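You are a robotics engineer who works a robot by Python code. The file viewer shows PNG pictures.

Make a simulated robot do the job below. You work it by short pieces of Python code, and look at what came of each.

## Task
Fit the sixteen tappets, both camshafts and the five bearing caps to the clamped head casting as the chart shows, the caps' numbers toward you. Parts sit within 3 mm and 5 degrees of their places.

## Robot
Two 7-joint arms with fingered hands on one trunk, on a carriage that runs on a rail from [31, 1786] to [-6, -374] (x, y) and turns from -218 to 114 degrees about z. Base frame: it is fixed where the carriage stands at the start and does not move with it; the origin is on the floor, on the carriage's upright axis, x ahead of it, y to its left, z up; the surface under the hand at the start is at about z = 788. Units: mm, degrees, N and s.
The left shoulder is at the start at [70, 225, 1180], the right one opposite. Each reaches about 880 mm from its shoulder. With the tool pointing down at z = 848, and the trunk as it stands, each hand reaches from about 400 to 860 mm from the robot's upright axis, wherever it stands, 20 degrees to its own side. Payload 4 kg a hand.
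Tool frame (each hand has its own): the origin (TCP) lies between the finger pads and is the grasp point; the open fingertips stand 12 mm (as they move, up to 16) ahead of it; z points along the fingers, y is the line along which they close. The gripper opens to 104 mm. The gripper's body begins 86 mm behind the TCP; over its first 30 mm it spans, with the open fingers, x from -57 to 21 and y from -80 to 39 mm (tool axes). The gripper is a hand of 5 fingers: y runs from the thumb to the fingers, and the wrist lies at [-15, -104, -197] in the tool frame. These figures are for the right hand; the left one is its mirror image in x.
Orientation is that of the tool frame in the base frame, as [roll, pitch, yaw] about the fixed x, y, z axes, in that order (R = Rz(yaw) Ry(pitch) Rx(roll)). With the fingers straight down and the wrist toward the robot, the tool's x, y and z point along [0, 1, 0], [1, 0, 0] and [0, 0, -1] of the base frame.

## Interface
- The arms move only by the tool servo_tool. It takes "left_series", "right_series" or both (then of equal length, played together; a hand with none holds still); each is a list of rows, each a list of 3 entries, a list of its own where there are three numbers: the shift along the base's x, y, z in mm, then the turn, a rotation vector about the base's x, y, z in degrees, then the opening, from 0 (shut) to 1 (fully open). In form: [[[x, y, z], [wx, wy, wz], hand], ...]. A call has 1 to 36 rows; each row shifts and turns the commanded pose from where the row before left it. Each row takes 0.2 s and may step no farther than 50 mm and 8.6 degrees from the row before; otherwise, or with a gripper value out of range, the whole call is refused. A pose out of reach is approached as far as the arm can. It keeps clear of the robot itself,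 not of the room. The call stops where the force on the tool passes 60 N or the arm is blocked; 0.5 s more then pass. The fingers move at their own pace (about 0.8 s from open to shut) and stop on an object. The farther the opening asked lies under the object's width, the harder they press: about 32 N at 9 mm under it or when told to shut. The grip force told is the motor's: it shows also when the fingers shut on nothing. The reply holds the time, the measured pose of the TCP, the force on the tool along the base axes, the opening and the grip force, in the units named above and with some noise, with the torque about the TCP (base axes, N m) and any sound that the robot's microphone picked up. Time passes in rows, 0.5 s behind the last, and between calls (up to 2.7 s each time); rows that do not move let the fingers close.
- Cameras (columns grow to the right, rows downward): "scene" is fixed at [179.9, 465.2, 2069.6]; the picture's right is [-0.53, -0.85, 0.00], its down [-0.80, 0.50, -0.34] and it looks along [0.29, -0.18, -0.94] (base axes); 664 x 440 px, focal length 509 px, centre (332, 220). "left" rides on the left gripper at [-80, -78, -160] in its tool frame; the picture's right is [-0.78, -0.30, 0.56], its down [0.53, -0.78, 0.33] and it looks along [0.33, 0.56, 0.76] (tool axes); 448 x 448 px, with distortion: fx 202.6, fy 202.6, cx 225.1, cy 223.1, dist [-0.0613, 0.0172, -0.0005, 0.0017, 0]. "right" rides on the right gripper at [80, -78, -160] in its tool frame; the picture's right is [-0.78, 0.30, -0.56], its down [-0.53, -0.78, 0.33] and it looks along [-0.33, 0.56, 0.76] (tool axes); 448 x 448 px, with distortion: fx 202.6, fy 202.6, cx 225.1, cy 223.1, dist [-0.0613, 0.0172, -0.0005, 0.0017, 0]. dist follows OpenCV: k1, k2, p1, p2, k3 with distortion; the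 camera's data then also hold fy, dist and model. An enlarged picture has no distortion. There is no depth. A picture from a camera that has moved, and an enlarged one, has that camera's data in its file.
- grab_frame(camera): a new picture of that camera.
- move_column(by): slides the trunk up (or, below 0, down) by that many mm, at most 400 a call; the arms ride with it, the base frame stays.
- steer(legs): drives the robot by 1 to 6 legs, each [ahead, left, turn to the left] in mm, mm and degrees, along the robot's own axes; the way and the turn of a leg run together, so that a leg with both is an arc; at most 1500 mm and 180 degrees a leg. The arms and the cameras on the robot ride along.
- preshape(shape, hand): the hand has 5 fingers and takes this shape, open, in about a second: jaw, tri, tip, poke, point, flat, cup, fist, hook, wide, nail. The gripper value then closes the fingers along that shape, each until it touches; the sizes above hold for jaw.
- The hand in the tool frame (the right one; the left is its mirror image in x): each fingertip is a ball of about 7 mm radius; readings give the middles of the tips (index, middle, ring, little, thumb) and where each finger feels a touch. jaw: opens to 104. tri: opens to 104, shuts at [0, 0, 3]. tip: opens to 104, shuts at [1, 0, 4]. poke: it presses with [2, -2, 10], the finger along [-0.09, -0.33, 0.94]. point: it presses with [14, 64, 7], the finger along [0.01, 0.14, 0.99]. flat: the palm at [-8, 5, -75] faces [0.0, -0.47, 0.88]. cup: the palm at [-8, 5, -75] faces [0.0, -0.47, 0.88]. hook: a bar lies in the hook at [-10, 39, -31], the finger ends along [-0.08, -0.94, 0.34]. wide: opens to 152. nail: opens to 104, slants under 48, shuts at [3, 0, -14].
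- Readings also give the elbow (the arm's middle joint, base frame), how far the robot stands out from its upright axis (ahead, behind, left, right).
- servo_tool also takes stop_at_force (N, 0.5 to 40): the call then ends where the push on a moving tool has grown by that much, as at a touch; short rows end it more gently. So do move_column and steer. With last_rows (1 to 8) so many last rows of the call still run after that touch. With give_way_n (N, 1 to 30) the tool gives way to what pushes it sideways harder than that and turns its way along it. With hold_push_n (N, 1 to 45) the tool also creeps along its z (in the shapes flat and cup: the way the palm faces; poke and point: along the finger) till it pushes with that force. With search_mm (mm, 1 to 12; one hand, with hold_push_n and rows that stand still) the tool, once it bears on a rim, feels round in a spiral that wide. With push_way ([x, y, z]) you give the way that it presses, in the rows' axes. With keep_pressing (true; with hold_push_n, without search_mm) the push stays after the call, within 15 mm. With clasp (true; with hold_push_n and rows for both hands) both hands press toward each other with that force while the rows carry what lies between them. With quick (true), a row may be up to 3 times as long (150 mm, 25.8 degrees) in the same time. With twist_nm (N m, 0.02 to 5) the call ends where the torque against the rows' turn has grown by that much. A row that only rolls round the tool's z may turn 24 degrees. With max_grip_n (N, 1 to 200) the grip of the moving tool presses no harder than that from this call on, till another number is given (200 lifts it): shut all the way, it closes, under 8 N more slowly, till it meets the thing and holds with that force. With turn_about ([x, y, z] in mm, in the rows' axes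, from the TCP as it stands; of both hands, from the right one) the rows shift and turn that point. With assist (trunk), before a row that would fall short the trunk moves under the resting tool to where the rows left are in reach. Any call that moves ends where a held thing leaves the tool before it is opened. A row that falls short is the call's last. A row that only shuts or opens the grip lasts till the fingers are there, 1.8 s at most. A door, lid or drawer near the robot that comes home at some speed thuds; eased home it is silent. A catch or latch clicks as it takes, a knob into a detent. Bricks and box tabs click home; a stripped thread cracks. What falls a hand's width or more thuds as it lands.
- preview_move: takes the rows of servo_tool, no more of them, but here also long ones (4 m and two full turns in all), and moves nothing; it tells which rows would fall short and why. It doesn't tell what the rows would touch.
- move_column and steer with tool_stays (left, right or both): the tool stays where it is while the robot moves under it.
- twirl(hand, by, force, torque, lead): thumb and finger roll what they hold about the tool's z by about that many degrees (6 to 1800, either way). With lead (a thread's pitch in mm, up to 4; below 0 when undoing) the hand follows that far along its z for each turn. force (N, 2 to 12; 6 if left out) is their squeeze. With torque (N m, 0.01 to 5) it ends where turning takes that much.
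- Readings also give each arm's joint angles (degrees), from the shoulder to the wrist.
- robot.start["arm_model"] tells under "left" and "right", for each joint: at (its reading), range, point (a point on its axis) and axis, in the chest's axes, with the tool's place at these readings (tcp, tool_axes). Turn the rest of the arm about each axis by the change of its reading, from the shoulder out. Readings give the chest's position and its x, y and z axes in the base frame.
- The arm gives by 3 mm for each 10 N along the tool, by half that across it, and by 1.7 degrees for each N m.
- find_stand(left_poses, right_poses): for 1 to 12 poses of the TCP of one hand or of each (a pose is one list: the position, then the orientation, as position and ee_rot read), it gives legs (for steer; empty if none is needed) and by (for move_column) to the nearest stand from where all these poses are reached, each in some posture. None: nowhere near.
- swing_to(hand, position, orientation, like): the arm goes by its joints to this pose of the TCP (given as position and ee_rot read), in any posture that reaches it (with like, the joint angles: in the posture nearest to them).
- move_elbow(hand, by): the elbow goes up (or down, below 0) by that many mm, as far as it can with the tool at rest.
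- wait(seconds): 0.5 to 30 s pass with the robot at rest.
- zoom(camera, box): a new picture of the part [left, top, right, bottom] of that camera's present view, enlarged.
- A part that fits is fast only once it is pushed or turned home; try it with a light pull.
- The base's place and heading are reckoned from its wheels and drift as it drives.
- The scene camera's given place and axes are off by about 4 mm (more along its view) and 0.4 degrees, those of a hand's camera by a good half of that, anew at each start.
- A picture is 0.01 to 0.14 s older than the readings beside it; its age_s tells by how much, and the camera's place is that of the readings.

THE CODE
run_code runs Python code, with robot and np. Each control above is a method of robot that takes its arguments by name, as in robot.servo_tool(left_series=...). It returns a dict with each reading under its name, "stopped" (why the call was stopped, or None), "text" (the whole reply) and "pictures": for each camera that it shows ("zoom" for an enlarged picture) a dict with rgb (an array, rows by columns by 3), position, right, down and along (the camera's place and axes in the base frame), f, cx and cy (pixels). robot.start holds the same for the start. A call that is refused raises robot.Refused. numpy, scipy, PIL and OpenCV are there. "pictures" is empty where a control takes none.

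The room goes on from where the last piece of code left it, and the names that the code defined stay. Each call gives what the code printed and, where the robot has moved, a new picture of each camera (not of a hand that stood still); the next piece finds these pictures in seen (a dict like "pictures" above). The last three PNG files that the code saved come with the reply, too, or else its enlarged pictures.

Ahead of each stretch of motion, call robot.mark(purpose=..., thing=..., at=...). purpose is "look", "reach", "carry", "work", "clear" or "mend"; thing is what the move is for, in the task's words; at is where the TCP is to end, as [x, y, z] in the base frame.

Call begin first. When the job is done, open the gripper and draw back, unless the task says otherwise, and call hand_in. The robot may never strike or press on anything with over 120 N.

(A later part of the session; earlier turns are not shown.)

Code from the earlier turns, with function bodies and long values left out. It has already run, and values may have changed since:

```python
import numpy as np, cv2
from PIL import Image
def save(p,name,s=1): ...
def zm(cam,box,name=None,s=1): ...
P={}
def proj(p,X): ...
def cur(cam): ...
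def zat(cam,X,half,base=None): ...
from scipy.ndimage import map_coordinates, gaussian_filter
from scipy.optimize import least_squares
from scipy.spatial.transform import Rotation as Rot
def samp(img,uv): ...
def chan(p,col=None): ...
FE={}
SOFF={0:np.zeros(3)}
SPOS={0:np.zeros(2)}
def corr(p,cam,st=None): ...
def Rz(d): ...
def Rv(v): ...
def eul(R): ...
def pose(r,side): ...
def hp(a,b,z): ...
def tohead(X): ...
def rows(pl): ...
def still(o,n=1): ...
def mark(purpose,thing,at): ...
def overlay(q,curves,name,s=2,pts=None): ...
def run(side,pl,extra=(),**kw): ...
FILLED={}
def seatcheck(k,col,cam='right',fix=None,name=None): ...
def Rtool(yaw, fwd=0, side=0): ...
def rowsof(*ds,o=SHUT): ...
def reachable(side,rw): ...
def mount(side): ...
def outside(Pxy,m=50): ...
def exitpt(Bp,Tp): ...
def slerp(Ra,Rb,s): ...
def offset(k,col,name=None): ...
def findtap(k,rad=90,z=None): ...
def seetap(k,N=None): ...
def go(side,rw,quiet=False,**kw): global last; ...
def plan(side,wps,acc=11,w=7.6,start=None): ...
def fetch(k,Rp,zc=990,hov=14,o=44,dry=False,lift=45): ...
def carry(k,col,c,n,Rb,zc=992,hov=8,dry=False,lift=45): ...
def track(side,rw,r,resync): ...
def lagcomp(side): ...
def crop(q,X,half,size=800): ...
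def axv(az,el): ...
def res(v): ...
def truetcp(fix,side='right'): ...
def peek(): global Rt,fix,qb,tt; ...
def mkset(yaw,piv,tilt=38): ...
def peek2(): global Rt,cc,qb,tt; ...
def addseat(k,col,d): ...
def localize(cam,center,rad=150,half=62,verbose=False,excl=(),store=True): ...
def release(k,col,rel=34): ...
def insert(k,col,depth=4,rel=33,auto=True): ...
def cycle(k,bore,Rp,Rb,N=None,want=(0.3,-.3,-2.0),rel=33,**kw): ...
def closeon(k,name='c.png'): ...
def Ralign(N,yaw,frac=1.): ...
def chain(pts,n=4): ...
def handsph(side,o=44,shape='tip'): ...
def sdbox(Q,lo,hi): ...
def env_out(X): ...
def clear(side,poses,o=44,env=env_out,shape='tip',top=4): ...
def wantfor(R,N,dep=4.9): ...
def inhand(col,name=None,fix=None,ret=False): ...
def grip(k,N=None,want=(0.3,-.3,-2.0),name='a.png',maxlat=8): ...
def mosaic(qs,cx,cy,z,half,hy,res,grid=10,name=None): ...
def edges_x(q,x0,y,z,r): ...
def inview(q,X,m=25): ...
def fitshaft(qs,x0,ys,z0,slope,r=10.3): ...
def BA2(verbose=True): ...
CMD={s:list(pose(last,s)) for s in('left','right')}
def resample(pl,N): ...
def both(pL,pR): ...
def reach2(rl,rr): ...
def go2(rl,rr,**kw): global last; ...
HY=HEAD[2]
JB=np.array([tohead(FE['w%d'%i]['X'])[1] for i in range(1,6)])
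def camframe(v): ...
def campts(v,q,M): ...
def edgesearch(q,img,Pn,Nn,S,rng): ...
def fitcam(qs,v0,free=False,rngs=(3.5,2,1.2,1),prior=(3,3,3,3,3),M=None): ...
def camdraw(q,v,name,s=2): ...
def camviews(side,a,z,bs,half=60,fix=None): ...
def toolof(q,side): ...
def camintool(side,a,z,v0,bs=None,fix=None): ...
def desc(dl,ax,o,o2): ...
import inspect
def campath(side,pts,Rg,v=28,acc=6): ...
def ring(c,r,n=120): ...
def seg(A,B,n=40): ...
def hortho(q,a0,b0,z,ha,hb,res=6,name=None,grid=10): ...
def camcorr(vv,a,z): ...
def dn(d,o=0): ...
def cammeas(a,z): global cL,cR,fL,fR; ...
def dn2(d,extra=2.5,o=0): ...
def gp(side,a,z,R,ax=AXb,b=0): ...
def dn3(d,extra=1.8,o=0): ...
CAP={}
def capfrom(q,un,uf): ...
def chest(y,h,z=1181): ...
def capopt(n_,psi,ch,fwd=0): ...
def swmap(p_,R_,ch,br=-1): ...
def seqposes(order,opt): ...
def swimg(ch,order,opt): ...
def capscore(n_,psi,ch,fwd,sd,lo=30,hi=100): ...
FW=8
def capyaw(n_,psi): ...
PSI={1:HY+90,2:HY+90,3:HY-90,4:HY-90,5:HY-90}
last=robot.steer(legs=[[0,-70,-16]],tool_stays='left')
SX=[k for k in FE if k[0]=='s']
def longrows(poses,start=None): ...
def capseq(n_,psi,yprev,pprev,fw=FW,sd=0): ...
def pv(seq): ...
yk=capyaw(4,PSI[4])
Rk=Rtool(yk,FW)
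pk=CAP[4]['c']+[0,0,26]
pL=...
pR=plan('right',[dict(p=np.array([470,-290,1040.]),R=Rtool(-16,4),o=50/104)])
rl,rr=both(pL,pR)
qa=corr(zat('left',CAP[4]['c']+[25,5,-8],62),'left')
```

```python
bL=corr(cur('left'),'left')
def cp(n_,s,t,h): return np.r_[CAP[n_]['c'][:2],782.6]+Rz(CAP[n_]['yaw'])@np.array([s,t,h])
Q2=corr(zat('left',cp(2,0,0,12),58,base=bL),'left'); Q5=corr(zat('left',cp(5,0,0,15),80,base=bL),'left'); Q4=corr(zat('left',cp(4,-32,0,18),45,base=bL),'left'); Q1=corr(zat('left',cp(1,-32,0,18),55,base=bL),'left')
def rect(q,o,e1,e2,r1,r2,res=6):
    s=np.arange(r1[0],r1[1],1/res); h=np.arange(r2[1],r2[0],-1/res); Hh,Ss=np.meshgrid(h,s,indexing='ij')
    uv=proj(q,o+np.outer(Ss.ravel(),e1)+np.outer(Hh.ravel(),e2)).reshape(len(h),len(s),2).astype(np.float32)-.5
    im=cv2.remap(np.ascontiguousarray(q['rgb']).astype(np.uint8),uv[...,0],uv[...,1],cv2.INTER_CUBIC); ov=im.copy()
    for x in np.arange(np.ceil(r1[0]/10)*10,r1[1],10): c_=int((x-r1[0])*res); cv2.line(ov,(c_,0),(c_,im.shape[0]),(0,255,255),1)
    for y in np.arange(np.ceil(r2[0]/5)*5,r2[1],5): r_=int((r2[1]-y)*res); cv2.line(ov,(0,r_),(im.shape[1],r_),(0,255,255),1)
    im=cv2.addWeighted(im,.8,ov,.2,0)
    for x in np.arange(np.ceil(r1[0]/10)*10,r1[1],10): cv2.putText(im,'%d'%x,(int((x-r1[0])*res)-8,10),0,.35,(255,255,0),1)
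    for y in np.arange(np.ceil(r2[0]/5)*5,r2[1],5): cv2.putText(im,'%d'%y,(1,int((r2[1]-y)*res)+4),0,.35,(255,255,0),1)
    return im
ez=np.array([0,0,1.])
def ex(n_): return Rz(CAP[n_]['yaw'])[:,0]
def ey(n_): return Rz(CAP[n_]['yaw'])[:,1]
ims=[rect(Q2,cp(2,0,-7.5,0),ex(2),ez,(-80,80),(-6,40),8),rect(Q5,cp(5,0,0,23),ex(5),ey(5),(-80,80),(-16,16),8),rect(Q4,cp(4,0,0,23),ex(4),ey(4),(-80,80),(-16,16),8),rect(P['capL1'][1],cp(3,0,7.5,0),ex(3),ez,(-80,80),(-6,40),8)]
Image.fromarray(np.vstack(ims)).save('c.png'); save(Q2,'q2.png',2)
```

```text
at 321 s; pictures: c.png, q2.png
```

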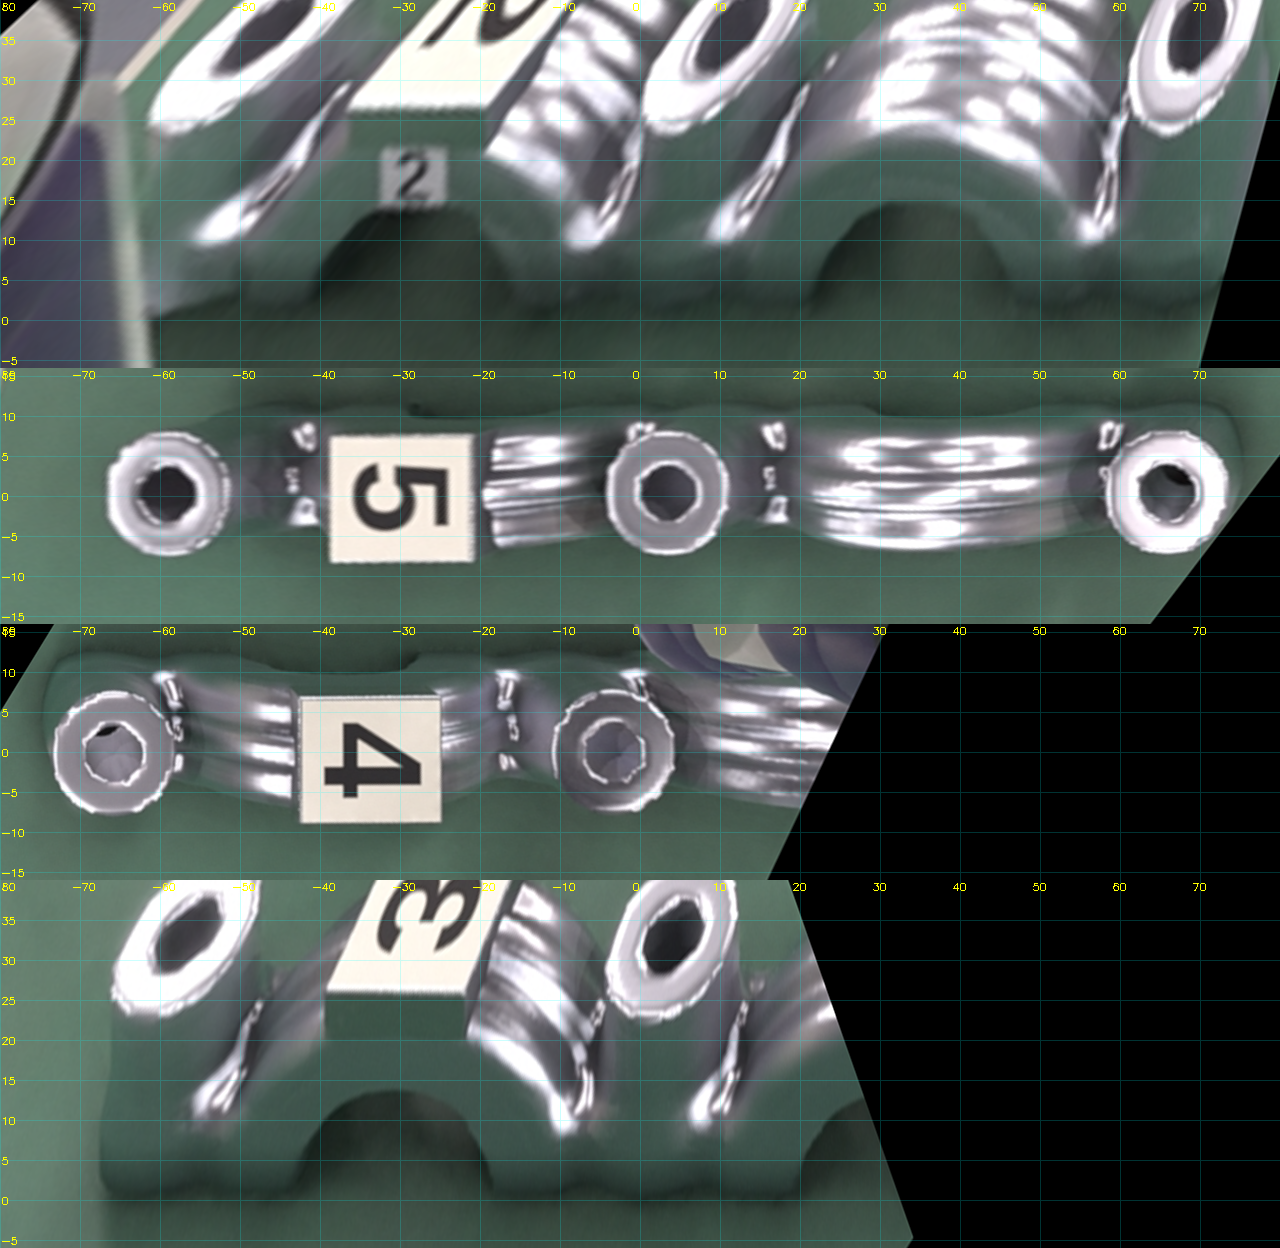

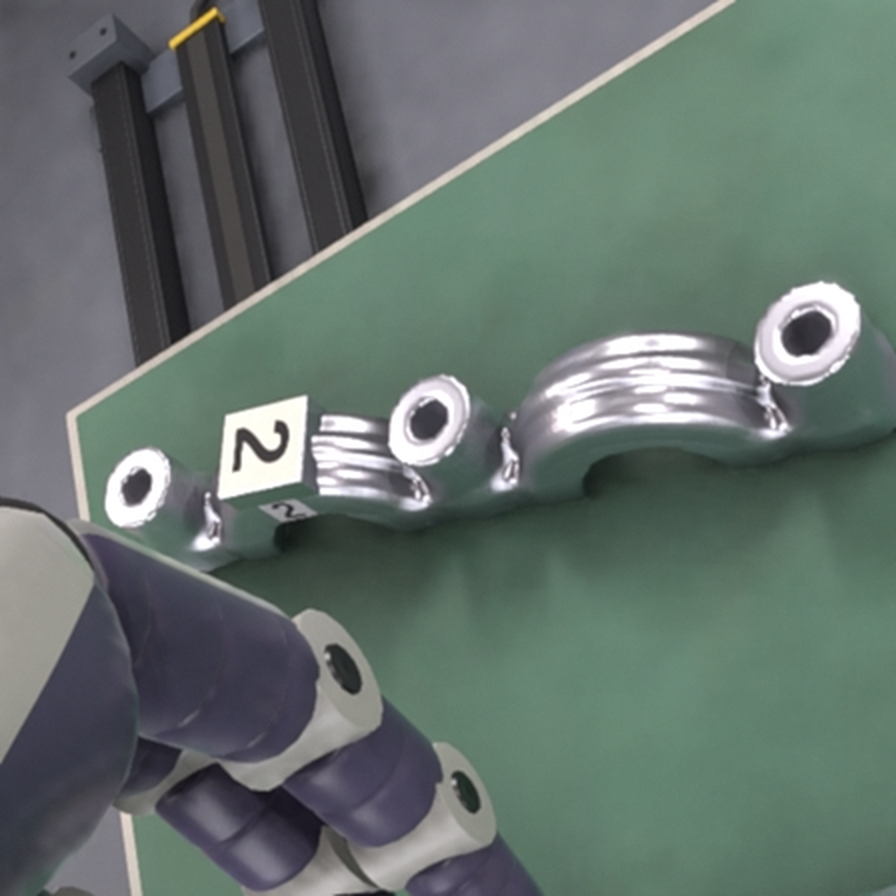

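```python
KM=dict(rb=7.65,rh=3.6,pl=9.,pw=8.,ps=-31.3,ph=2.5,L=63.)
def cappts(M,bosses):
    Pn=[];Nn=[];S=[];Wt=[]
    for k in bosses:
        for a in np.arange(40)*2*np.pi/40:
            e=np.array([np.cos(a),np.sin(a),0]); Pn.append([k*M['L'],0,0]+e*M['rb']); Nn.append(e); S.append(-1); Wt.append(1)
        for a in np.arange(24)*2*np.pi/24:
            e=np.array([np.cos(a),np.sin(a),0]); Pn.append([k*M['L'],0,0]+e*M['rh']); Nn.append(e); S.append(1); Wt.append(.5)
    for sg in(1,-1):
        for t in np.linspace(-.85,.85,14):
            Pn.append([M['ps']+t*M['pl'],sg*M['pw'],M['ph']]); Nn.append([0,sg,0]); S.append(-1); Wt.append(2)
            Pn.append([M['ps']+sg*M['pl'],t*M['pw'],M['ph']]); Nn.append([sg,0,0]); S.append(-1); Wt.append(2)
    return np.array(Pn,float),np.array(Nn,float),np.array(S),np.array(Wt)
def edges2(q,img,Pn,Nn,S,rng,step=.04):
    uv=proj(q,Pn); du=proj(q,Pn+Nn)-uv; H_,W_=img.shape; t=np.arange(-rng,rng+.001,step)
    ok=(uv[:,0]>6)&(uv[:,0]<W_-6)&(uv[:,1]>6)&(uv[:,1]<H_-6)
    tg=np.cross([0,0,1.],Nn); dt=proj(q,Pn+tg*.5)-uv; dt/=np.linalg.norm(dt,axis=1,keepdims=True); nn=np.c_[dt[:,1],-dt[:,0]]; L=(nn*du).sum(1); nn*=np.sign(L)[:,None]; L=np.abs(L)
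    pts=uv[:,None]+(nn*L[:,None])[:,None]*t[None,:,None]
    G=(samp(img,(pts+nn[:,None]*.8).reshape(-1,2))-samp(img,(pts-nn[:,None]*.8).reshape(-1,2))).reshape(len(uv),-1)
    G=np.where(S[:,None]==0,np.abs(G),G*S[:,None]); k=G.argmax(1); g=G.max(1); ok&=(g>8)&(k>0)&(k<len(t)-1)
    return ok,pts[np.arange(len(uv)),k],nn,L
def fitcap(qs,c0,Rc0,bosses=None,tilt=3.,zsd=3.,free=False,search=4,rngs=(1.2,.7,.5),verbose=True,zs=None):
    imgs=[gaussian_filter(chan(q),.6) for q in qs]; bosses=bosses or [(-1,0)]*len(qs); keys=list(KM); keys.remove('L')
    def un(x):
        M=dict(KM)
        if free: M.update(zip(keys,x[6:]))
        return M
    def wp(x,i):
        Pn,Nn,S,Wt=cappts(un(x),bosses[i]); R_=Rv(x[3:6])@Rc0; return c0+x[:3]+Pn@R_.T,Nn@R_.T,S,Wt
    x=np.r_[np.zeros(6),[KM[k] for k in keys] if free else []]; x0=x.copy()
    if search:
        Pn,Nn,S,Wt=wp(x,0); q=qs[0]; im=gaussian_filter(chan(q),1.2); g=np.arange(-search,search+.01,.5); best=(-1e9,)
        for yw in np.arange(-3,3.1,1):
            Pr=(Pn-c0)@Rz(yw).T+c0
            for dx in g:
                Cc=np.array([[dx,dy,0] for dy in g]); A=(Pr[None]+Cc[:,None]+Nn*.6).reshape(-1,3); B_=(Pr[None]+Cc[:,None]-Nn*.6).reshape(-1,3)
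                sc=(np.clip((samp(im,proj(q,A))-samp(im,proj(q,B_))).reshape(len(g),-1)*S,-20,60)*Wt).mean(1); j=sc.argmax()
                if sc[j]>best[0]: best=(sc[j],dx,g[j],yw)
        x[0],x[1],x[5]=best[1:]
    for rng in rngs:
        E=[edges2(q,im,*wp(x,i)[:3],rng) for i,(q,im) in enumerate(zip(qs,imgs))]
        def res(x):
            o=[]
            for i,(q,(ok,pt,nn,L)) in enumerate(zip(qs,E)):
                Pn,_,_,Wt=wp(x,i); o.append((((proj(q,Pn)-pt)*nn).sum(1)/np.maximum(L,3)*Wt)[ok]/.12)
            return np.concatenate(o)
        pri=np.r_[5,5,zsd,tilt,tilt,5,[1.]*(len(x)-6)]
        def res2(x):
            r_=res(x); return np.r_[np.sign(r_)*1.5*np.sqrt(np.log1p((r_/1.5)**2)),(x-x0)/pri]
        f=least_squares(res2,x); x=f.x
    sd=np.sqrt(np.diag(np.linalg.pinv(f.jac.T@f.jac))); c_=c0+x[:3]; R_=Rv(x[3:6])@Rc0
    e=Rot.from_matrix(R_).as_euler('xyz',degrees=True)
    if verbose:
        with np.printoptions(precision=2): print('cap c',c_,'roll,pitch,yaw',e,'sd',sd[:6],'n',len(f.fun),'med %.2f'%(np.median(np.abs(f.fun))*.12),dict(zip(keys,np.round(x[6:],2).tolist())) if free else '')
    return (c_,R_,un(x)) if free else (c_,R_)
def capdraw(q,c_,R_,name,s=2,bosses=(-1,0,1)): return overlay(q,[(c_+cappts(KM,bosses)[0]@R_.T,(255,0,0))],name,s=s)
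Ms=[]
for n_,q,bs in((5,Q5,(-1,0,1)),(2,Q2,(-1,0,1)),(4,Q4,(-1,0)),(1,Q1,(-1,0))):
    c_,R_,M_=fitcap([q],CAP[n_]['c']+[3,0,0],Rz(CAP[n_]['yaw']),[bs],tilt=.15,free=True); Ms.append(M_)
```

```text
cap c [518.75 580.75 803.7 ] roll,pitch,yaw [-0.   -0.01 14.28] sd [0.05 0.04 0.15 0.13 0.09 0.03] n 248 med 0.06 {'rb': 7.88, 'rh': 3.45, 'pl': 8.89, 'pw': 7.86, 'ps': -31.53, 'ph': 3.36}
cap c [509.33 789.   803.75] roll,pitch,yaw [ -0.08   0.04 -18.32] sd [0.07 0.15 0.2  0.12 0.09 0.06] n 258 med 0.07 {'rb': 7.8, 'rh': 3.5, 'pl': 9.0, 'pw': 7.97, 'ps': -31.31, 'ph': 3.65}
cap c [503.63 675.58 803.84] roll,pitch,yaw [  -0.03   -0.01 -168.65] sd [0.05 0.04 0.14 0.15 0.14 0.05] n 185 med 0.05 {'rb': 7.78, 'rh': 3.55, 'pl': 8.58, 'pw': 7.89, 'ps': -31.34, 'ph': 3.19}
cap c [653.06 643.74 803.53] roll,pitch,yaw [ -0.01   0.06 -80.65] sd [0.06 0.03 0.2  0.14 0.15 0.06] n 182 med 0.06 {'rb': 7.78, 'rh': 3.58, 'pl': 8.8, 'pw': 7.64, 'ps': -31.37, 'ph': 3.99}
at 321 s; pictures: none, as the robot has not moved
```

```python
KM.update(rb=7.8,rh=3.52,pl=8.85,pw=7.88,ps=-31.38,ph=3.45)
GT=np.array([.3,.6,3.])
def capview(c_,R_,sgn=-1,half=46,fix=None):
    b=corr(cur('left'),'left'); b=fix(b) if fix else b
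    q=corr(zat('left',c_+R_@np.array([sgn*32,0,0]),half,base=b),'left'); return fix(q) if fix else q
def gripcorr(n_,c0,R0_,Rwant_rel,depth=8,sgn=-1,search=4):
    q=capview(c0,R0_,sgn); c_,R_=fitcap([q],c0,R0_,[(sgn,0)],tilt=.15,search=search); tt,Rt=toolof(q,'left')
    yw=eul(R_)[2]; Rw=Rz(yw)@Rwant_rel; G=c_-[0,0,depth]; d=G-Rw@GT-tt; w=Rot.from_matrix(Rw@Rt.T).as_rotvec(degrees=True)
    print('grip pt in tool',Rt.T@(G-tt),'move',d,'turn',w); return c_,R_,d,w,q
REL4=Rtool(-90,FW)
c4,R4,d,w,q=gripcorr(4,np.array([503.6,675.6,803.8]),Rz(-168.65),REL4,search=0)
def dnw(d,w,o,o2):
    lat=d*[1,1,0]; z=d*[0,0,1]; ds=[lat*.5+z*.25,lat*.5+z*.33,z*.27,z*.15]; ws=[w*.5,w*.5,w*0,w*0]
    return [[[float(x) for x in a],[float(x) for x in b],float(oo)] for a,b,oo in zip(ds,ws,(o,o,o2,o2))]
r=go('left',dnw(d,w,31/104,27/104))
c4,R4,d,w,q=gripcorr(4,c4,R4,REL4); capdraw(q,c4,R4,'q.png')
```

```text
cap c [503.62 675.61 803.63] roll,pitch,yaw [  -0.12   -0.25 -168.62] sd [0.04 0.04 0.12 0.13 0.12 0.05] n 182 med 0.07 
grip pt in tool [ 0.9  3.7 33.1] move [ -0.5  -1.2 -30.2] turn [ 0.1 -0.3  0.5]
left t 321.9 p [502.8 674.7 799.1] yaw 101.4 zax [  1.6  -7.6 -56.8] F [-0.1, 0.4, -0.2] T [-0.02, 0.0, 0.0] w 28.5 g 0.0 stop None
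   q [23.6, 80.3, -61.6, 64.3, 64.6, -59.9, 114.3] el [252.2, 548.6, 1199.3] tips [-9.1, 21.7, 3.7] [-0.4, -21.1, 3.0] {}
   > left joints allow a turn about the tool's z of: [60.0, -50.0]
cap c [503.02 675.9  804.77] roll,pitch,yaw [  -0.35   -0.55 -168.56] sd [0.05 0.04 0.1  0.12 0.11 0.05] n 180 med 0.09 
grip pt in tool [-0.2  1.2  3.8] move [ 0.4  0.6 -0.9] turn [-0.3  0.   0.1]
at 322 s; pictures: scene, left, q.png
```

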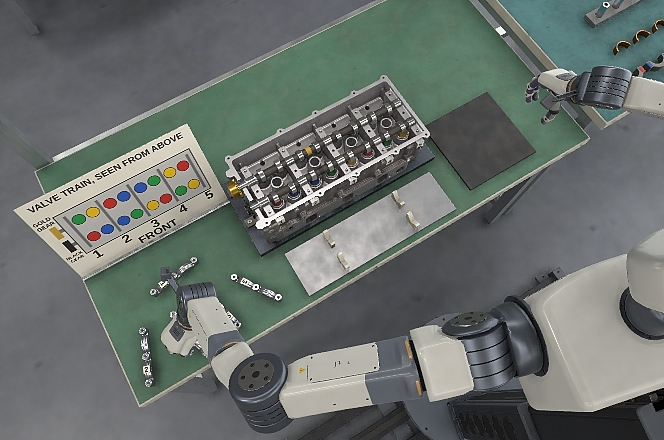

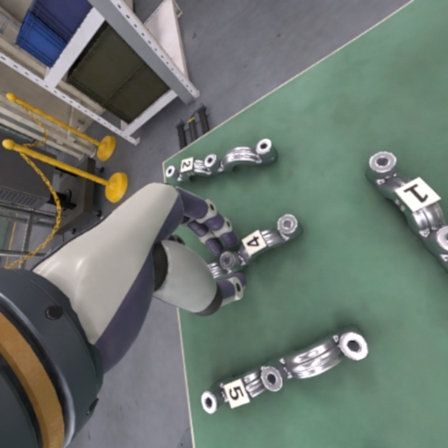

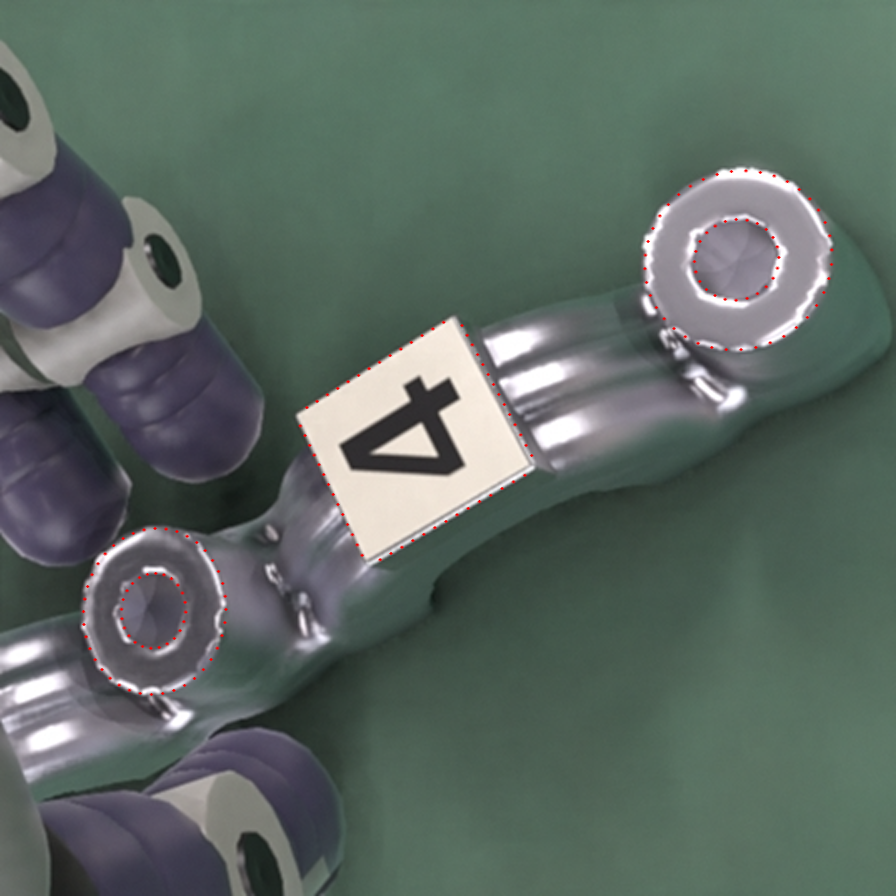

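```python
q_open=q
r=go('left',rowsof(d,o=25/104)+still(0,3),max_grip_n=12); print(r['left_fingertips'],r['left_touch'])
q=capview(c4,R4); q_cl=q
c4b,R4b=fitcap([q],c4,R4,tilt=.15,search=2); capdraw(q,c4b,R4b,'q.png')
for qq in(q_open,q_cl):
    c_,R_=fitcap([qq],c4b,R4b,tilt=3,search=2); tt,Rt=toolof(qq,'left'); print('   in tool',Rt.T@(c_-tt),eul(Rt.T@R_))
```

```text
left t 324.0 p [502.  674.5 797.9] yaw 101.4 zax [  1.7  -7.4 -56.8] F [1.4, 0.8, 0.3] T [0.01, 0.02, -0.07] w 13.1 g 12.6 stop None
   q [23.7, 80.1, -61.5, 63.8, 64.5, -59.9, 114.1] el [254.2, 546.2, 1203.4] tips [-8.5, 12.8, 3.9] [-0.1, -13.6, 3.0] {'left_touch': [[-8.0, 8.0, 3.6], [8.9, 7.8, 3.0], None, None, [0.4, -8.1, 2.8]]}
   > left joints allow a turn about the tool's z of: [60.0, -40.0]
[[-8.5, 12.8, 3.9], [9.4, 12.9, 3.4], [25.1, -7.0, -62.9], [36.0, -7.2, -67.9], [-0.1, -13.6, 3.0]] [[-8.0, 8.0, 3.6], [8.9, 7.8, 3.0], None, None, [0.4, -8.1, 2.8]]
cap c [503.04 675.45 803.78] roll,pitch,yaw [   0.11   -0.85 -168.04] sd [0.05 0.04 0.11 0.13 0.11 0.06] n 178 med 0.11 
cap c [502.82 675.99 804.5 ] roll,pitch,yaw [  -1.19   -1.14 -168.36] sd [0.05 0.04 0.11 0.23 0.16 0.06] n 181 med 0.08 
   in tool [-0.   0.3 -3.9] [171.1   1.2  -0.5]
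cap c [503.13 675.31 804.02] roll,pitch,yaw [   1.93   -1.05 -167.94] sd [0.05 0.04 0.11 0.2  0.15 0.06] n 179 med 0.08 
   in tool [ 0.7 -0.7 -5.3] [174.3   1.   -0.9]
at 324 s; pictures: scene, left, q.png
```

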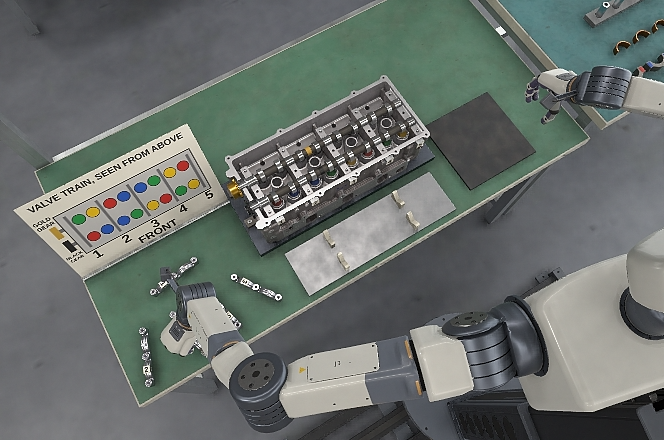

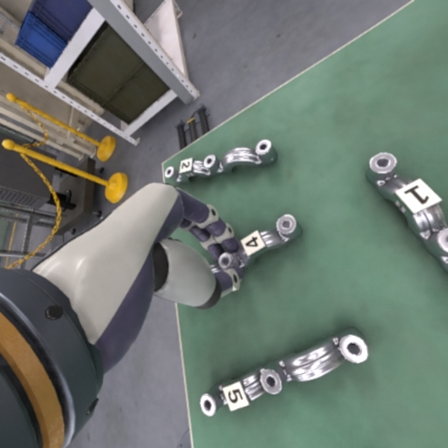

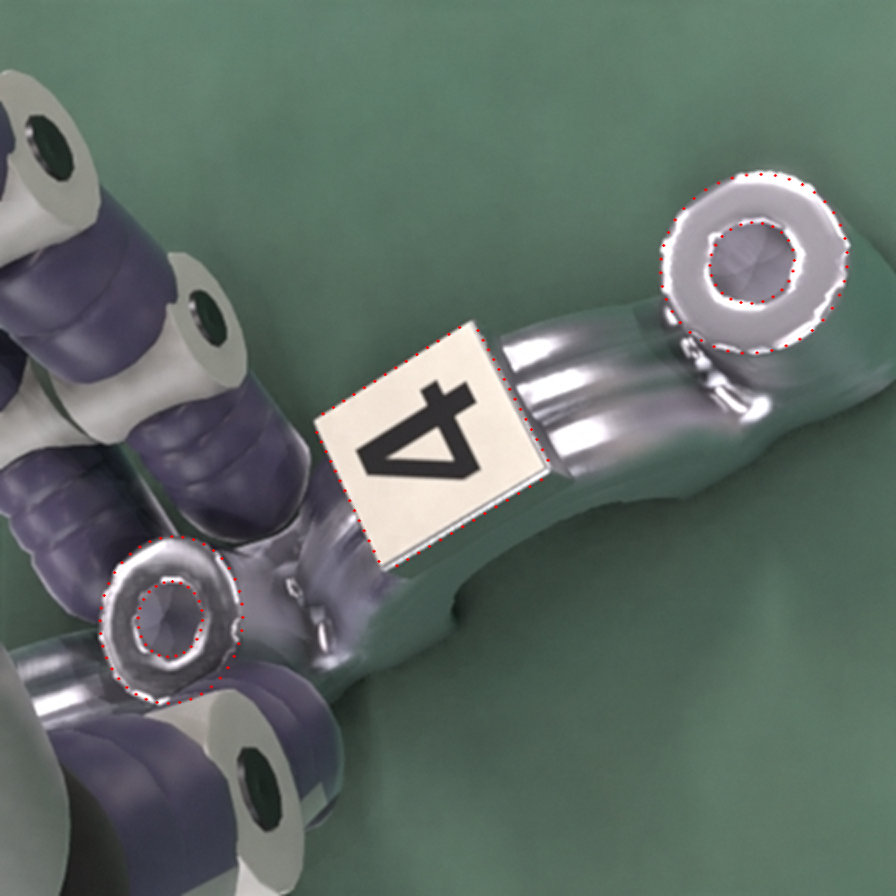

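```python
KM.update(th=.6,hs=0.,cs=0.)
def cappts(M,bosses,cam=None):
    Pn=[];Nn=[];S=[];Wt=[]
    a=np.arange(40)*2*np.pi/40; e=np.c_[np.cos(a),np.sin(a),0*a]; a=np.arange(24)*2*np.pi/24; e2=np.c_[np.cos(a),np.sin(a),0*a]
    for k in bosses:
        c=np.array([k*M['L'],0,0])
        Pn+=[c+e*M['rb']+[0,0,M['cs']*0],c+e2*M['rh']+[0,0,M['hs']]]; Nn+=[e,e2]; S+=[-1]*40+[1]*24; Wt+=[1]*40+[.4]*24
    t=np.linspace(-.85,.85,14); z=0*t
    for sg in(1,-1):
        for p_,n_ in((np.c_[M['ps']+t*M['pl'],z+sg*M['pw'],z+M['ph']],np.array([0,sg,0.])),(np.c_[z+M['ps']+sg*M['pl'],t*M['pw'],z+M['ph']],np.array([sg,0,0.]))):
            if cam is not None and (cam-p_.mean(0))@n_>0: p_[:,2]-=M['th']
            Pn.append(p_); Nn.append(np.tile(n_,(14,1))); S+=[-1]*14; Wt+=[2]*14
    return np.vstack(Pn),np.vstack(Nn),np.array(S),np.array(Wt)
src=inspect.getsource(fitcap).replace("Pn,Nn,S,Wt=cappts(un(x),bosses[i]); R_=","Pn,Nn,S,Wt=cappts(un(x),bosses[i],Rc0.T@(qs[i]['position']-c0)); R_=")
exec(src)
def calib(views):
    keys=['rb','rh','pl','pw','ps','ph','th','hs']; st=[fitcap([q],c_,R_,[bs],tilt=.05,search=2,verbose=False) for q,c_,R_,bs in views]
    imgs=[gaussian_filter(chan(v[0]),.6) for v in views]; x=np.r_[[KM[k] for k in keys],np.zeros(6*len(views))]; x0=x.copy()
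    def wp(x,i):
        M=dict(KM); M.update(zip(keys,x)); c_,R_=st[i]; R_=Rz(eul(R_)[2]); y=x[8+6*i:][:6]; Pn,Nn,S,Wt=cappts(M,views[i][3],R_.T@(views[i][0]['position']-c_)); R_=Rv(y[3:])@R_; return c_+y[:3]+Pn@R_.T,Nn@R_.T,S,Wt
    for rng in(.8,.5):
        E=[edges2(v[0],imgs[i],*wp(x,i)[:3],rng) for i,v in enumerate(views)]
        def res(x):
            o=[]
            for i,(ok,pt,nn,L) in enumerate(E):
                Pn,_,_,Wt=wp(x,i); o.append((((proj(views[i][0],Pn)-pt)*nn).sum(1)/np.maximum(L,3)*Wt)[ok]/.12)
            r_=np.concatenate(o); return np.r_[np.sign(r_)*1.5*np.sqrt(np.log1p((r_/1.5)**2)),(x-x0)/np.r_[[1]*8,[3,3,3,.08,.08,2]*len(views)]]
        f=least_squares(res,x); x=f.x
    KM.update(zip(keys,x[:8].tolist())); print({k:round(v,2) for k,v in KM.items()},'med',np.median(np.abs(f.fun))*.12)
views=[(Q5,np.array([518.75,580.75,803.7]),Rz(14.28),(-1,0,1)),(Q2,np.array([509.33,789,803.75]),Rz(-18.32),(-1,0,1)),(Q4,np.array([503.63,675.58,803.8]),Rz(-168.65),(-1,0)),(Q1,np.array([653.06,643.74,803.53]),Rz(-80.65),(-1,0)),(q_open,np.array([503.02,675.9,804.77]),Rz(-168.56),(-1,0))]
calib(views)
for q,c_,R_,bs in views+[(q_cl,c4b,Rz(-168),(-1,0))]: fitcap([q],c_,R_,[bs],tilt=3,search=2)
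mark('carry','bearing cap 4',hp(0,JB[3],951))
r=go('left',rowsof([0,0,4],[0,0,10],[0,0,15],[0,0,11],o=0)); print(r['left_fingertips'],r['left_touch'])
def capin(c_,R_,sgn=-1,fix=None,search=2,tilt=3,name=None):
    q=capview(c_,R_,sgn,fix=fix); c_,R_=fitcap([q],c_,R_,[(sgn,0)],tilt=tilt,search=search); tt,Rt=toolof(q,'left'); ct,Rct=Rt.T@(c_-tt),Rt.T@R_
    with np.printoptions(precision=2): print('   in tool',ct,eul(Rct))
    if name: capdraw(q,c_,R_,name)
    return c_,R_,ct,Rct,q
c_,R_,ct,Rct,q=capin(c4b+[0,0,40],R4b,name='q.png')
```

```text
{'rb': 7.82, 'rh': 3.52, 'pl': 8.77, 'pw': 7.81, 'ps': -31.54, 'ph': 3.57, 'L': 63.0, 'th': 0.49, 'hs': 0.1, 'cs': 0.0} med 0.06194880460964275
cap c [518.73 580.73 803.65] roll,pitch,yaw [-0.56 -0.04 14.3 ] sd [0.05 0.04 0.13 0.23 0.1  0.02] n 244 med 0.06 
cap c [509.43 788.97 803.92] roll,pitch,yaw [ -0.08   0.02 -18.44] sd [0.06 0.13 0.16 0.15 0.08 0.05] n 251 med 0.07 
cap c [503.5  675.66 803.47] roll,pitch,yaw [  -0.84   -0.65 -168.48] sd [0.05 0.04 0.12 0.28 0.17 0.06] n 178 med 0.05 
cap c [653.26 643.77 802.76] roll,pitch,yaw [ -2.16   0.89 -80.43] sd [0.06 0.03 0.2  0.17 0.3  0.06] n 178 med 0.05 
cap c [502.88 675.93 804.65] roll,pitch,yaw [  -0.78   -0.3  -168.62] sd [0.05 0.04 0.11 0.24 0.15 0.06] n 182 med 0.06 
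cap c [503.19 675.23 804.17] roll,pitch,yaw [   2.7    -0.29 -168.15] sd [0.05 0.04 0.11 0.21 0.15 0.06] n 178 med 0.06 
left t 325.3 p [501.1 675.6 837.7] yaw 101.4 zax [  1.7  -7.4 -56.8] F [0.1, -0.4, -1.2] T [-0.02, 0.03, -0.01] w 13.0 g 12.1 stop None
   q [24.1, 85.5, -60.2, 69.7, 66.4, -62.7, 114.1] el [242.7, 558.4, 1228.3] tips [-8.5, 12.8, 3.9] [-0.1, -13.6, 3.0] {'left_touch': [[-8.5, 8.9, 3.8], [9.7, 8.3, 4.5], None, None, [-0.1, -8.1, 2.0]]}
   > left joints allow a turn about the tool's z of: [60.0, -50.0]
[[-8.5, 12.8, 3.9], [9.4, 12.9, 3.4], [24.8, -4.5, -64.8], [37.0, -5.8, -69.8], [-0.1, -13.6, 3.0]] [[-8.5, 8.9, 3.8], [9.7, 8.3, 4.5], None, None, [-0.1, -8.1, 2.0]]
cap c [501.84 675.72 843.44] roll,pitch,yaw [   3.68   -0.09 -167.41] sd [0.05 0.04 0.11 0.2  0.15 0.06] n 179 med 0.06 
   in tool [ 0.76 -0.78 -5.33] [176.     0.03  -1.35]
at 325 s; pictures: scene, left, q.png
```

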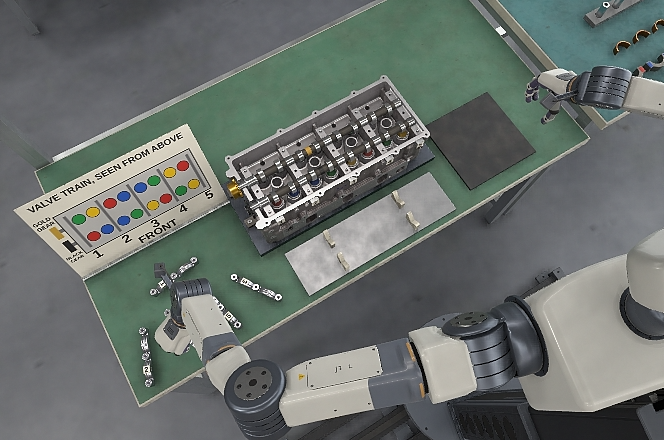

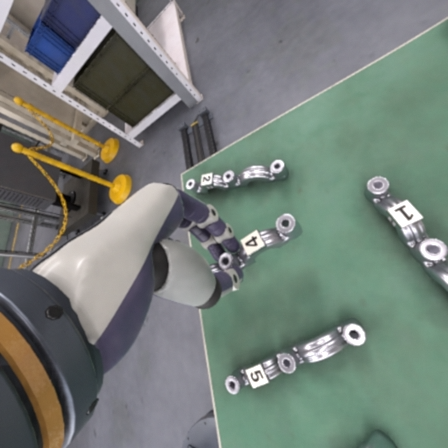

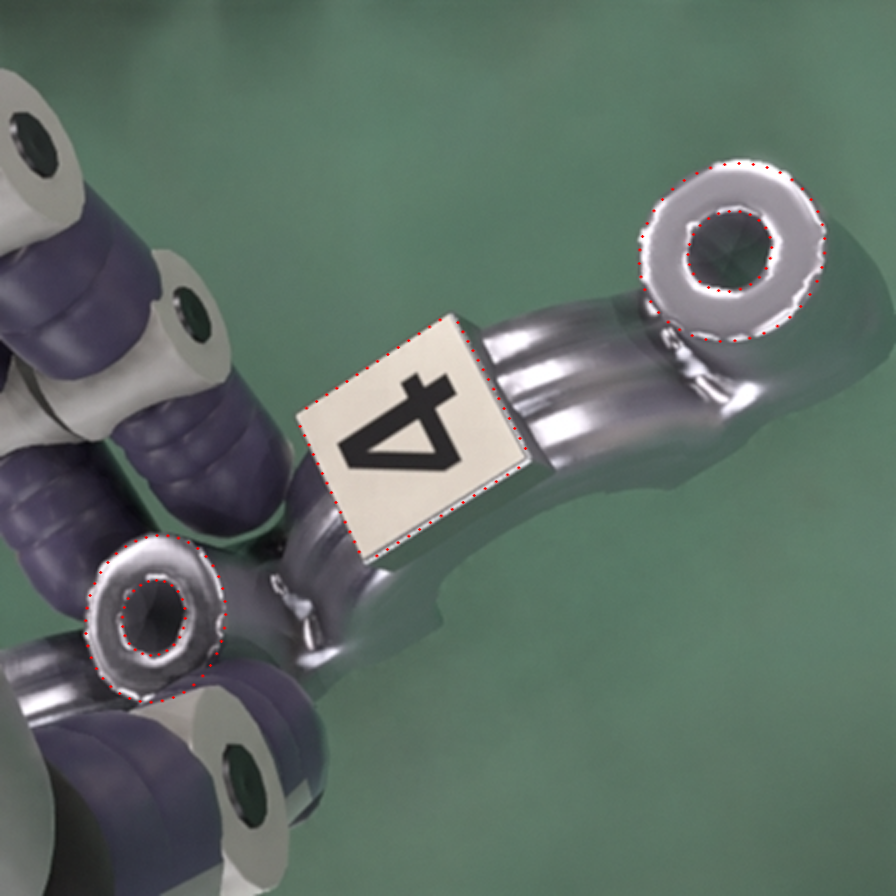

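```python
BIAS=Rot.from_euler('xyz',[.75,.3,0],degrees=True).as_matrix()
HC=23.0; ZS=932.4+HC
def toolfor(n_,h,ct,Rct):
    Rt=Rz(HY-.04)@(Rct@BIAS).T; return hp(0,JB[n_-1],ZS+h)-Rt@ct,Rt
def yawof(R_): return (eul(R_)[2]-90+180)%360-180
pt_,Rt_=toolfor(4,24,ct,Rct); print(pt_,yawof(Rt_),Rt_[:,2]*57.3)
pl=plan('left',[dict(p=np.array([515,620,930.]),R=Rtool(85,7),o=0,b=60),dict(p=np.array([560,440,1010.]),R=Rtool(30,6),b=80),dict(p=np.array([640,180,1012.]),R=Rtool(-55,4),b=80),dict(p=pt_+[0,0,24],R=Rt_,b=18),dict(p=pt_,v=16)],acc=9)
rw=rows(pl); print(len(rw),reachable('left',rw))
for p in pl['P']: print(np.round(p).astype(int),end=' ')
```

```text
[677.8  38.9 974. ] -92.42994928861218 [  0.3   3.2 -57.2]
31 True
[502 675 838] [503 670 847] [506 660 864] [509 645 888] [515 621 917] [520 598 936] [525 579 948] [531 555 959] [537 530 970] [544 505 981] [550 479 991] [558 452 999] [ 565  426 1005] [ 571  405 1008] [ 577  384 1010] [ 584  361 1011] [ 591  338 1011] [ 599  315 1011] [ 606  291 1011] [ 613  268 1011] [ 620  245 1011] [ 627  224 1011] [ 632  204 1011] [ 639  182 1010] [ 649  147 1008] [ 657  116 1006] [ 665   88 1003] [ 671   65 1001] [675  51 999] [676  44 995] [678  39 982] [678  39 974]
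at 325 s; pictures: scene
```

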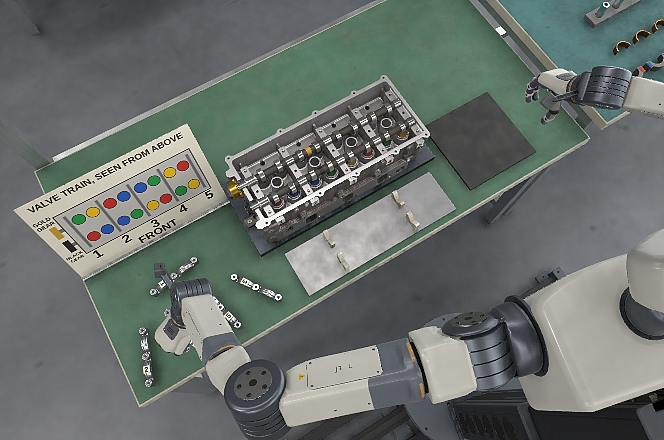

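```python
r=run('left',pl); print(r['left_fingertips'],r['left_touch'])
fL=localize('left',hp(-20,JB[3],930),rad=190,verbose=True,excl=SX+['w4'],half=55)
tt,Rt=truetcp(fL,'left')
c_,R_,ct,Rct,q=capin(tt+Rt@ct,Rt@Rct,fix=fL,name='q.png')
save(cur('left'),'l.png',2); save(zat('scene',hp(0,JB[3],950),35),'s.png',1.5)
```

```text
left t 331.9 p [676.5  39.4 974. ] yaw -92.4 zax [  0.3   3.1 -57.2] F [-0.3, -0.3, -2.0] T [0.0, 0.0, 0.03] w 12.7 g 11.8 stop None
   q [62.7, 29.7, -51.4, 62.7, 85.3, -78.8, -55.4] el [431.7, 315.0, 1139.9] tips [-8.8, 12.7, 4.0] [-2.8, -12.6, 3.0] {'left_touch': [[-9.5, 8.8, 4.3], [8.4, 7.4, 3.0], None, None, [-1.4, -7.8, 1.8]]}
   > left joints allow a turn about the tool's z of: [40.0, -200.0]
   err [-1.2  0.6 -0. ] [-0.2  0.   0. ] 31 rows
[[-8.8, 12.7, 4.0], [9.1, 11.7, 3.6], [24.8, -4.5, -64.8], [37.0, -5.8, -69.8], [-2.8, -12.6, 3.0]] [[-9.5, 8.8, 4.3], [8.4, 7.4, 3.0], None, None, [-1.4, -7.8, 1.8]]
left w5 True (array([-0.1, -1.5,  0. ]), 3.41, 50, 0.27, 1.0)
left T4 False (array([-0.4, -1.2,  0. ]), 11.57, 49, 0.24, 0.53)
left hFR True (array([-0.4, -1.5,  0. ]), 3.05, 50, 0.23, 1.0)
left hF4 True (array([-0.5, -1.2,  0. ]), 3.18, 50, 0.13, 1.0)
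left w3 True (array([-0.4, -0.7,  0. ]), 3.5, 50, 0.17, 1.0)
left T3 True (array([-0.3, -0.8,  0. ]), 11.85, 68, 0.19, 1.0)
left hB4 False None
left hBR False None
left hB3 True (array([ 0.2, -0.6,  0. ]), 2.9, 50, 0.11, 1.0)
left hF3 True (array([-0.6, -0.9,  0. ]), 2.99, 50, 0.2, 1.0)
loc 7 rms 0.03 shift [ 0.47  0.83 -0.65] turn [ 0.03  0.08 -0.07]
cap c [676.19  40.79 979.51] roll,pitch,yaw [-1.23 -3.89  1.24] sd [0.04 0.06 0.1  0.21 0.13 0.07] n 167 med 0.05 
   in tool [-0.49 -1.2  -5.33] [175.62   3.53  -3.84]
at 332 s; pictures: scene, left, q.png, l.png, s.png
```

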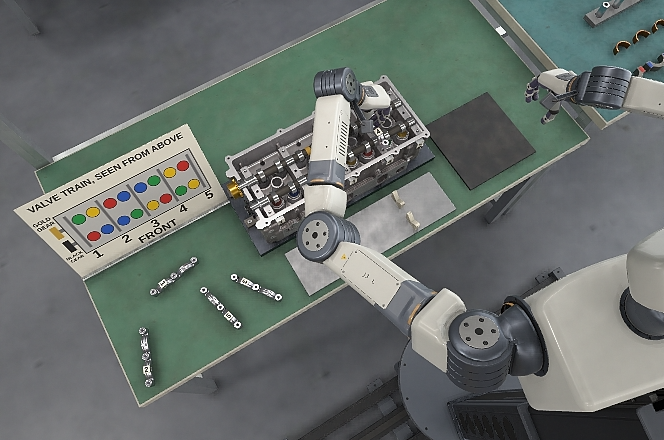

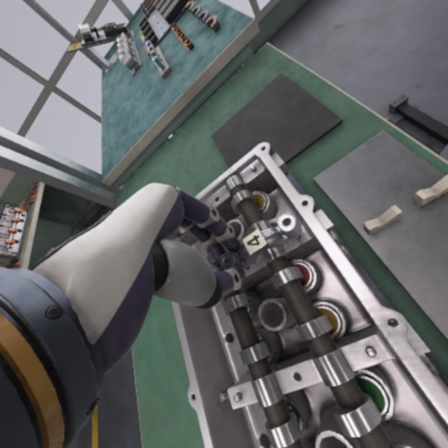

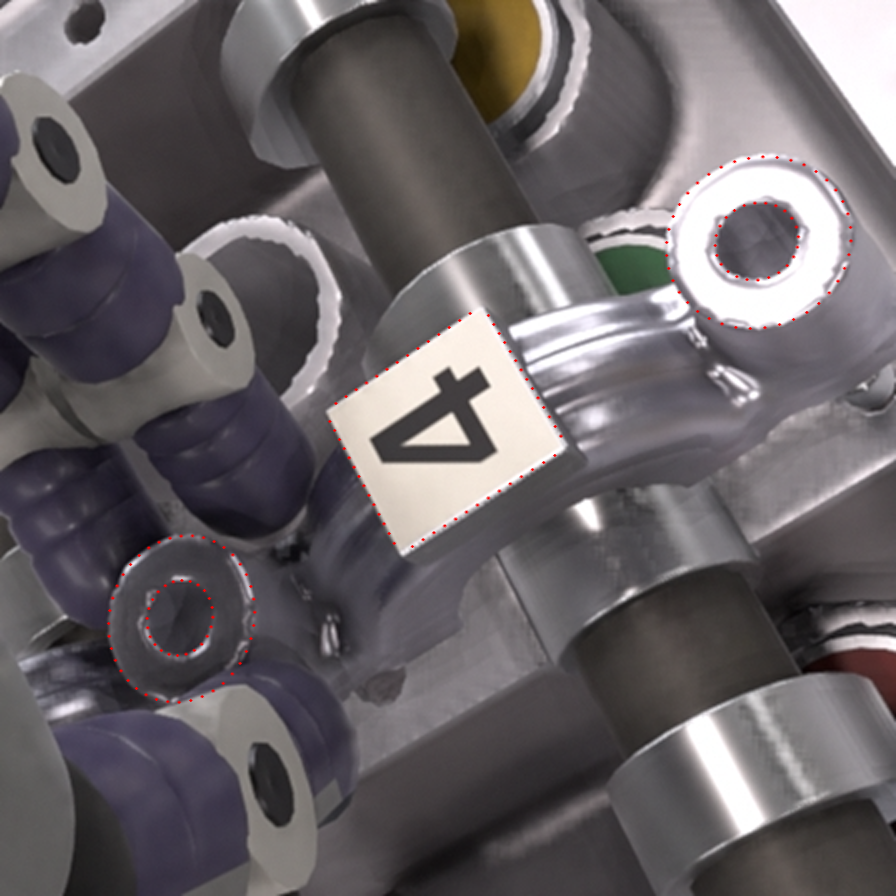

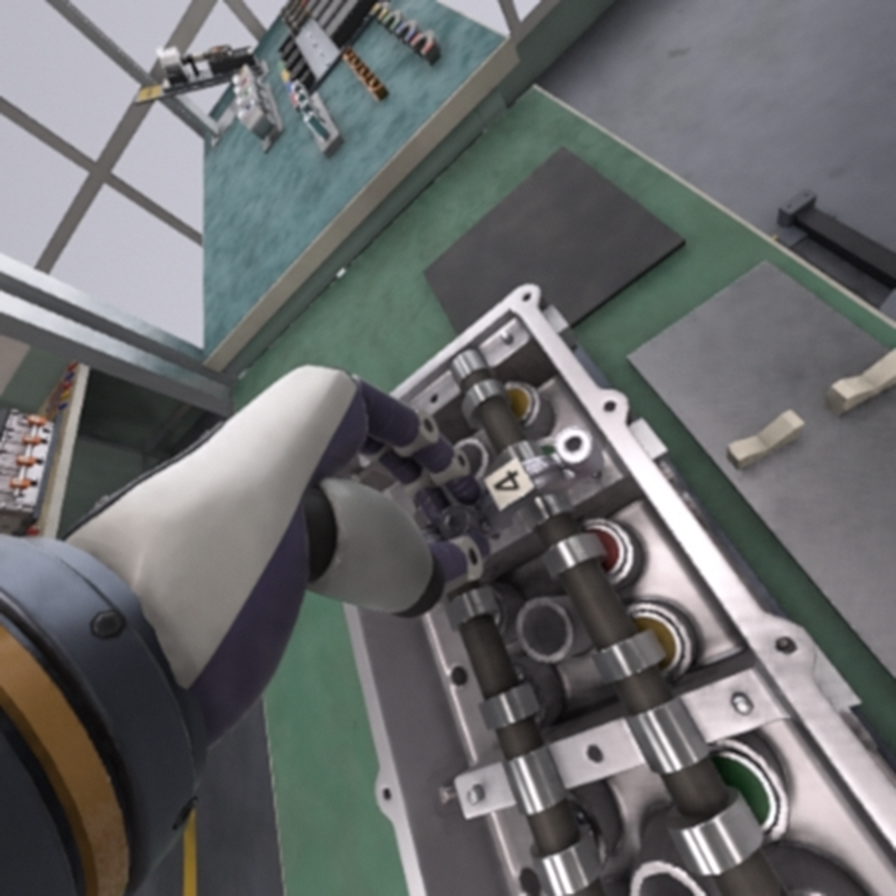

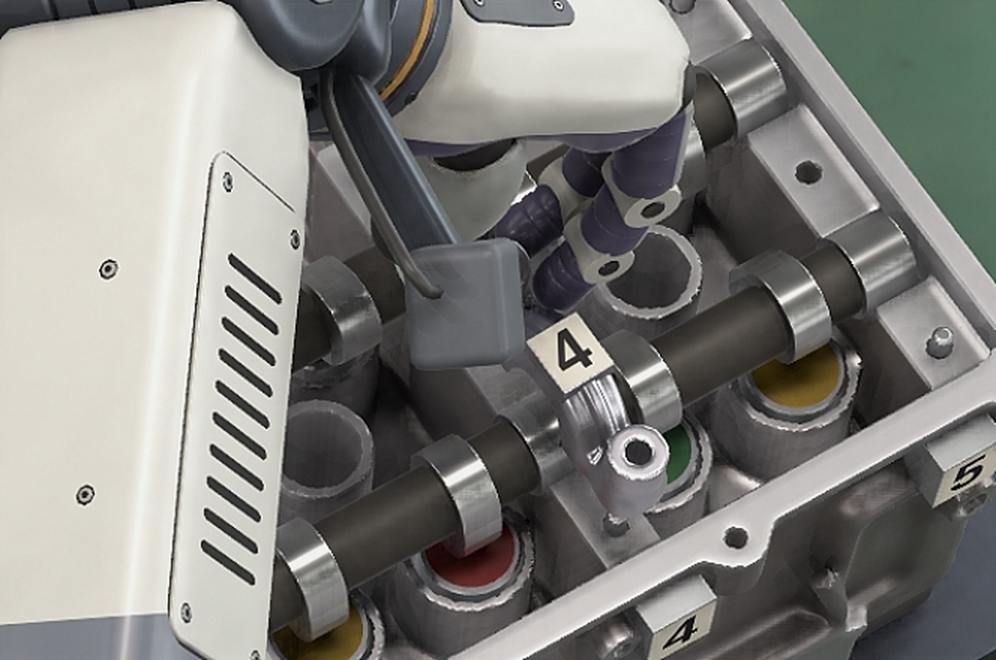

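```python
def sceneq(n_,h=15,s=-32,half=22): return corr(zat('scene',hp(s,JB[n_-1],ZS+h),half),'scene')
fS=localize('scene',hp(0,0,930),rad=330,excl=SX+['w4','w3','T2','T3','hB3','hB2'],half=40,store=False)
qs_=fS(sceneq(4,24))
c2,R2=fitcap([q,qs_],c_,R_,[(-1,0),(-1,)],tilt=3,search=0); capdraw(qs_,c2,R2,'s.png',s=1.5)
def ends(c_,R_):
    o=[tohead(c_+R_@np.array([s*63,0,-HC])) for s in(-1,1)]; return o
def report(n_,c_,R_):
    F_,B_=ends(c_,R_); e=eul(Rz(-HY+.04)@R_)
    with np.printoptions(precision=2): print('  holes off: front',F_-[-63,JB[n_-1],932.4],'back',B_-[63,JB[n_-1],932.4],'rpy',e)
report(4,c_,R_); report(4,c_,R_@BIAS); report(4,c2,R2)
```

```text
loc 9 rms 0.17 shift [ 0.06 -0.09 -0.22] turn [-0.03 -0.01 -0.02]
cap c [676.18  40.8  979.41] roll,pitch,yaw [-1.07 -3.57  1.19] sd [0.03 0.05 0.09 0.16 0.1  0.06] n 280 med 0.07 
  holes off: front [-0.57 -1.5  19.9 ] back [-0.96  3.52 28.44] rpy [-1.23 -3.89  2.33]
  holes off: front [-0.72 -1.19 20.21] back [-1.07  3.81 28.1 ] rpy [-0.48 -3.59  2.32]
  holes off: front [-0.74 -1.38 20.14] back [-1.08  3.54 27.98] rpy [-1.07 -3.57  2.28]
at 332 s; pictures: s.png
```

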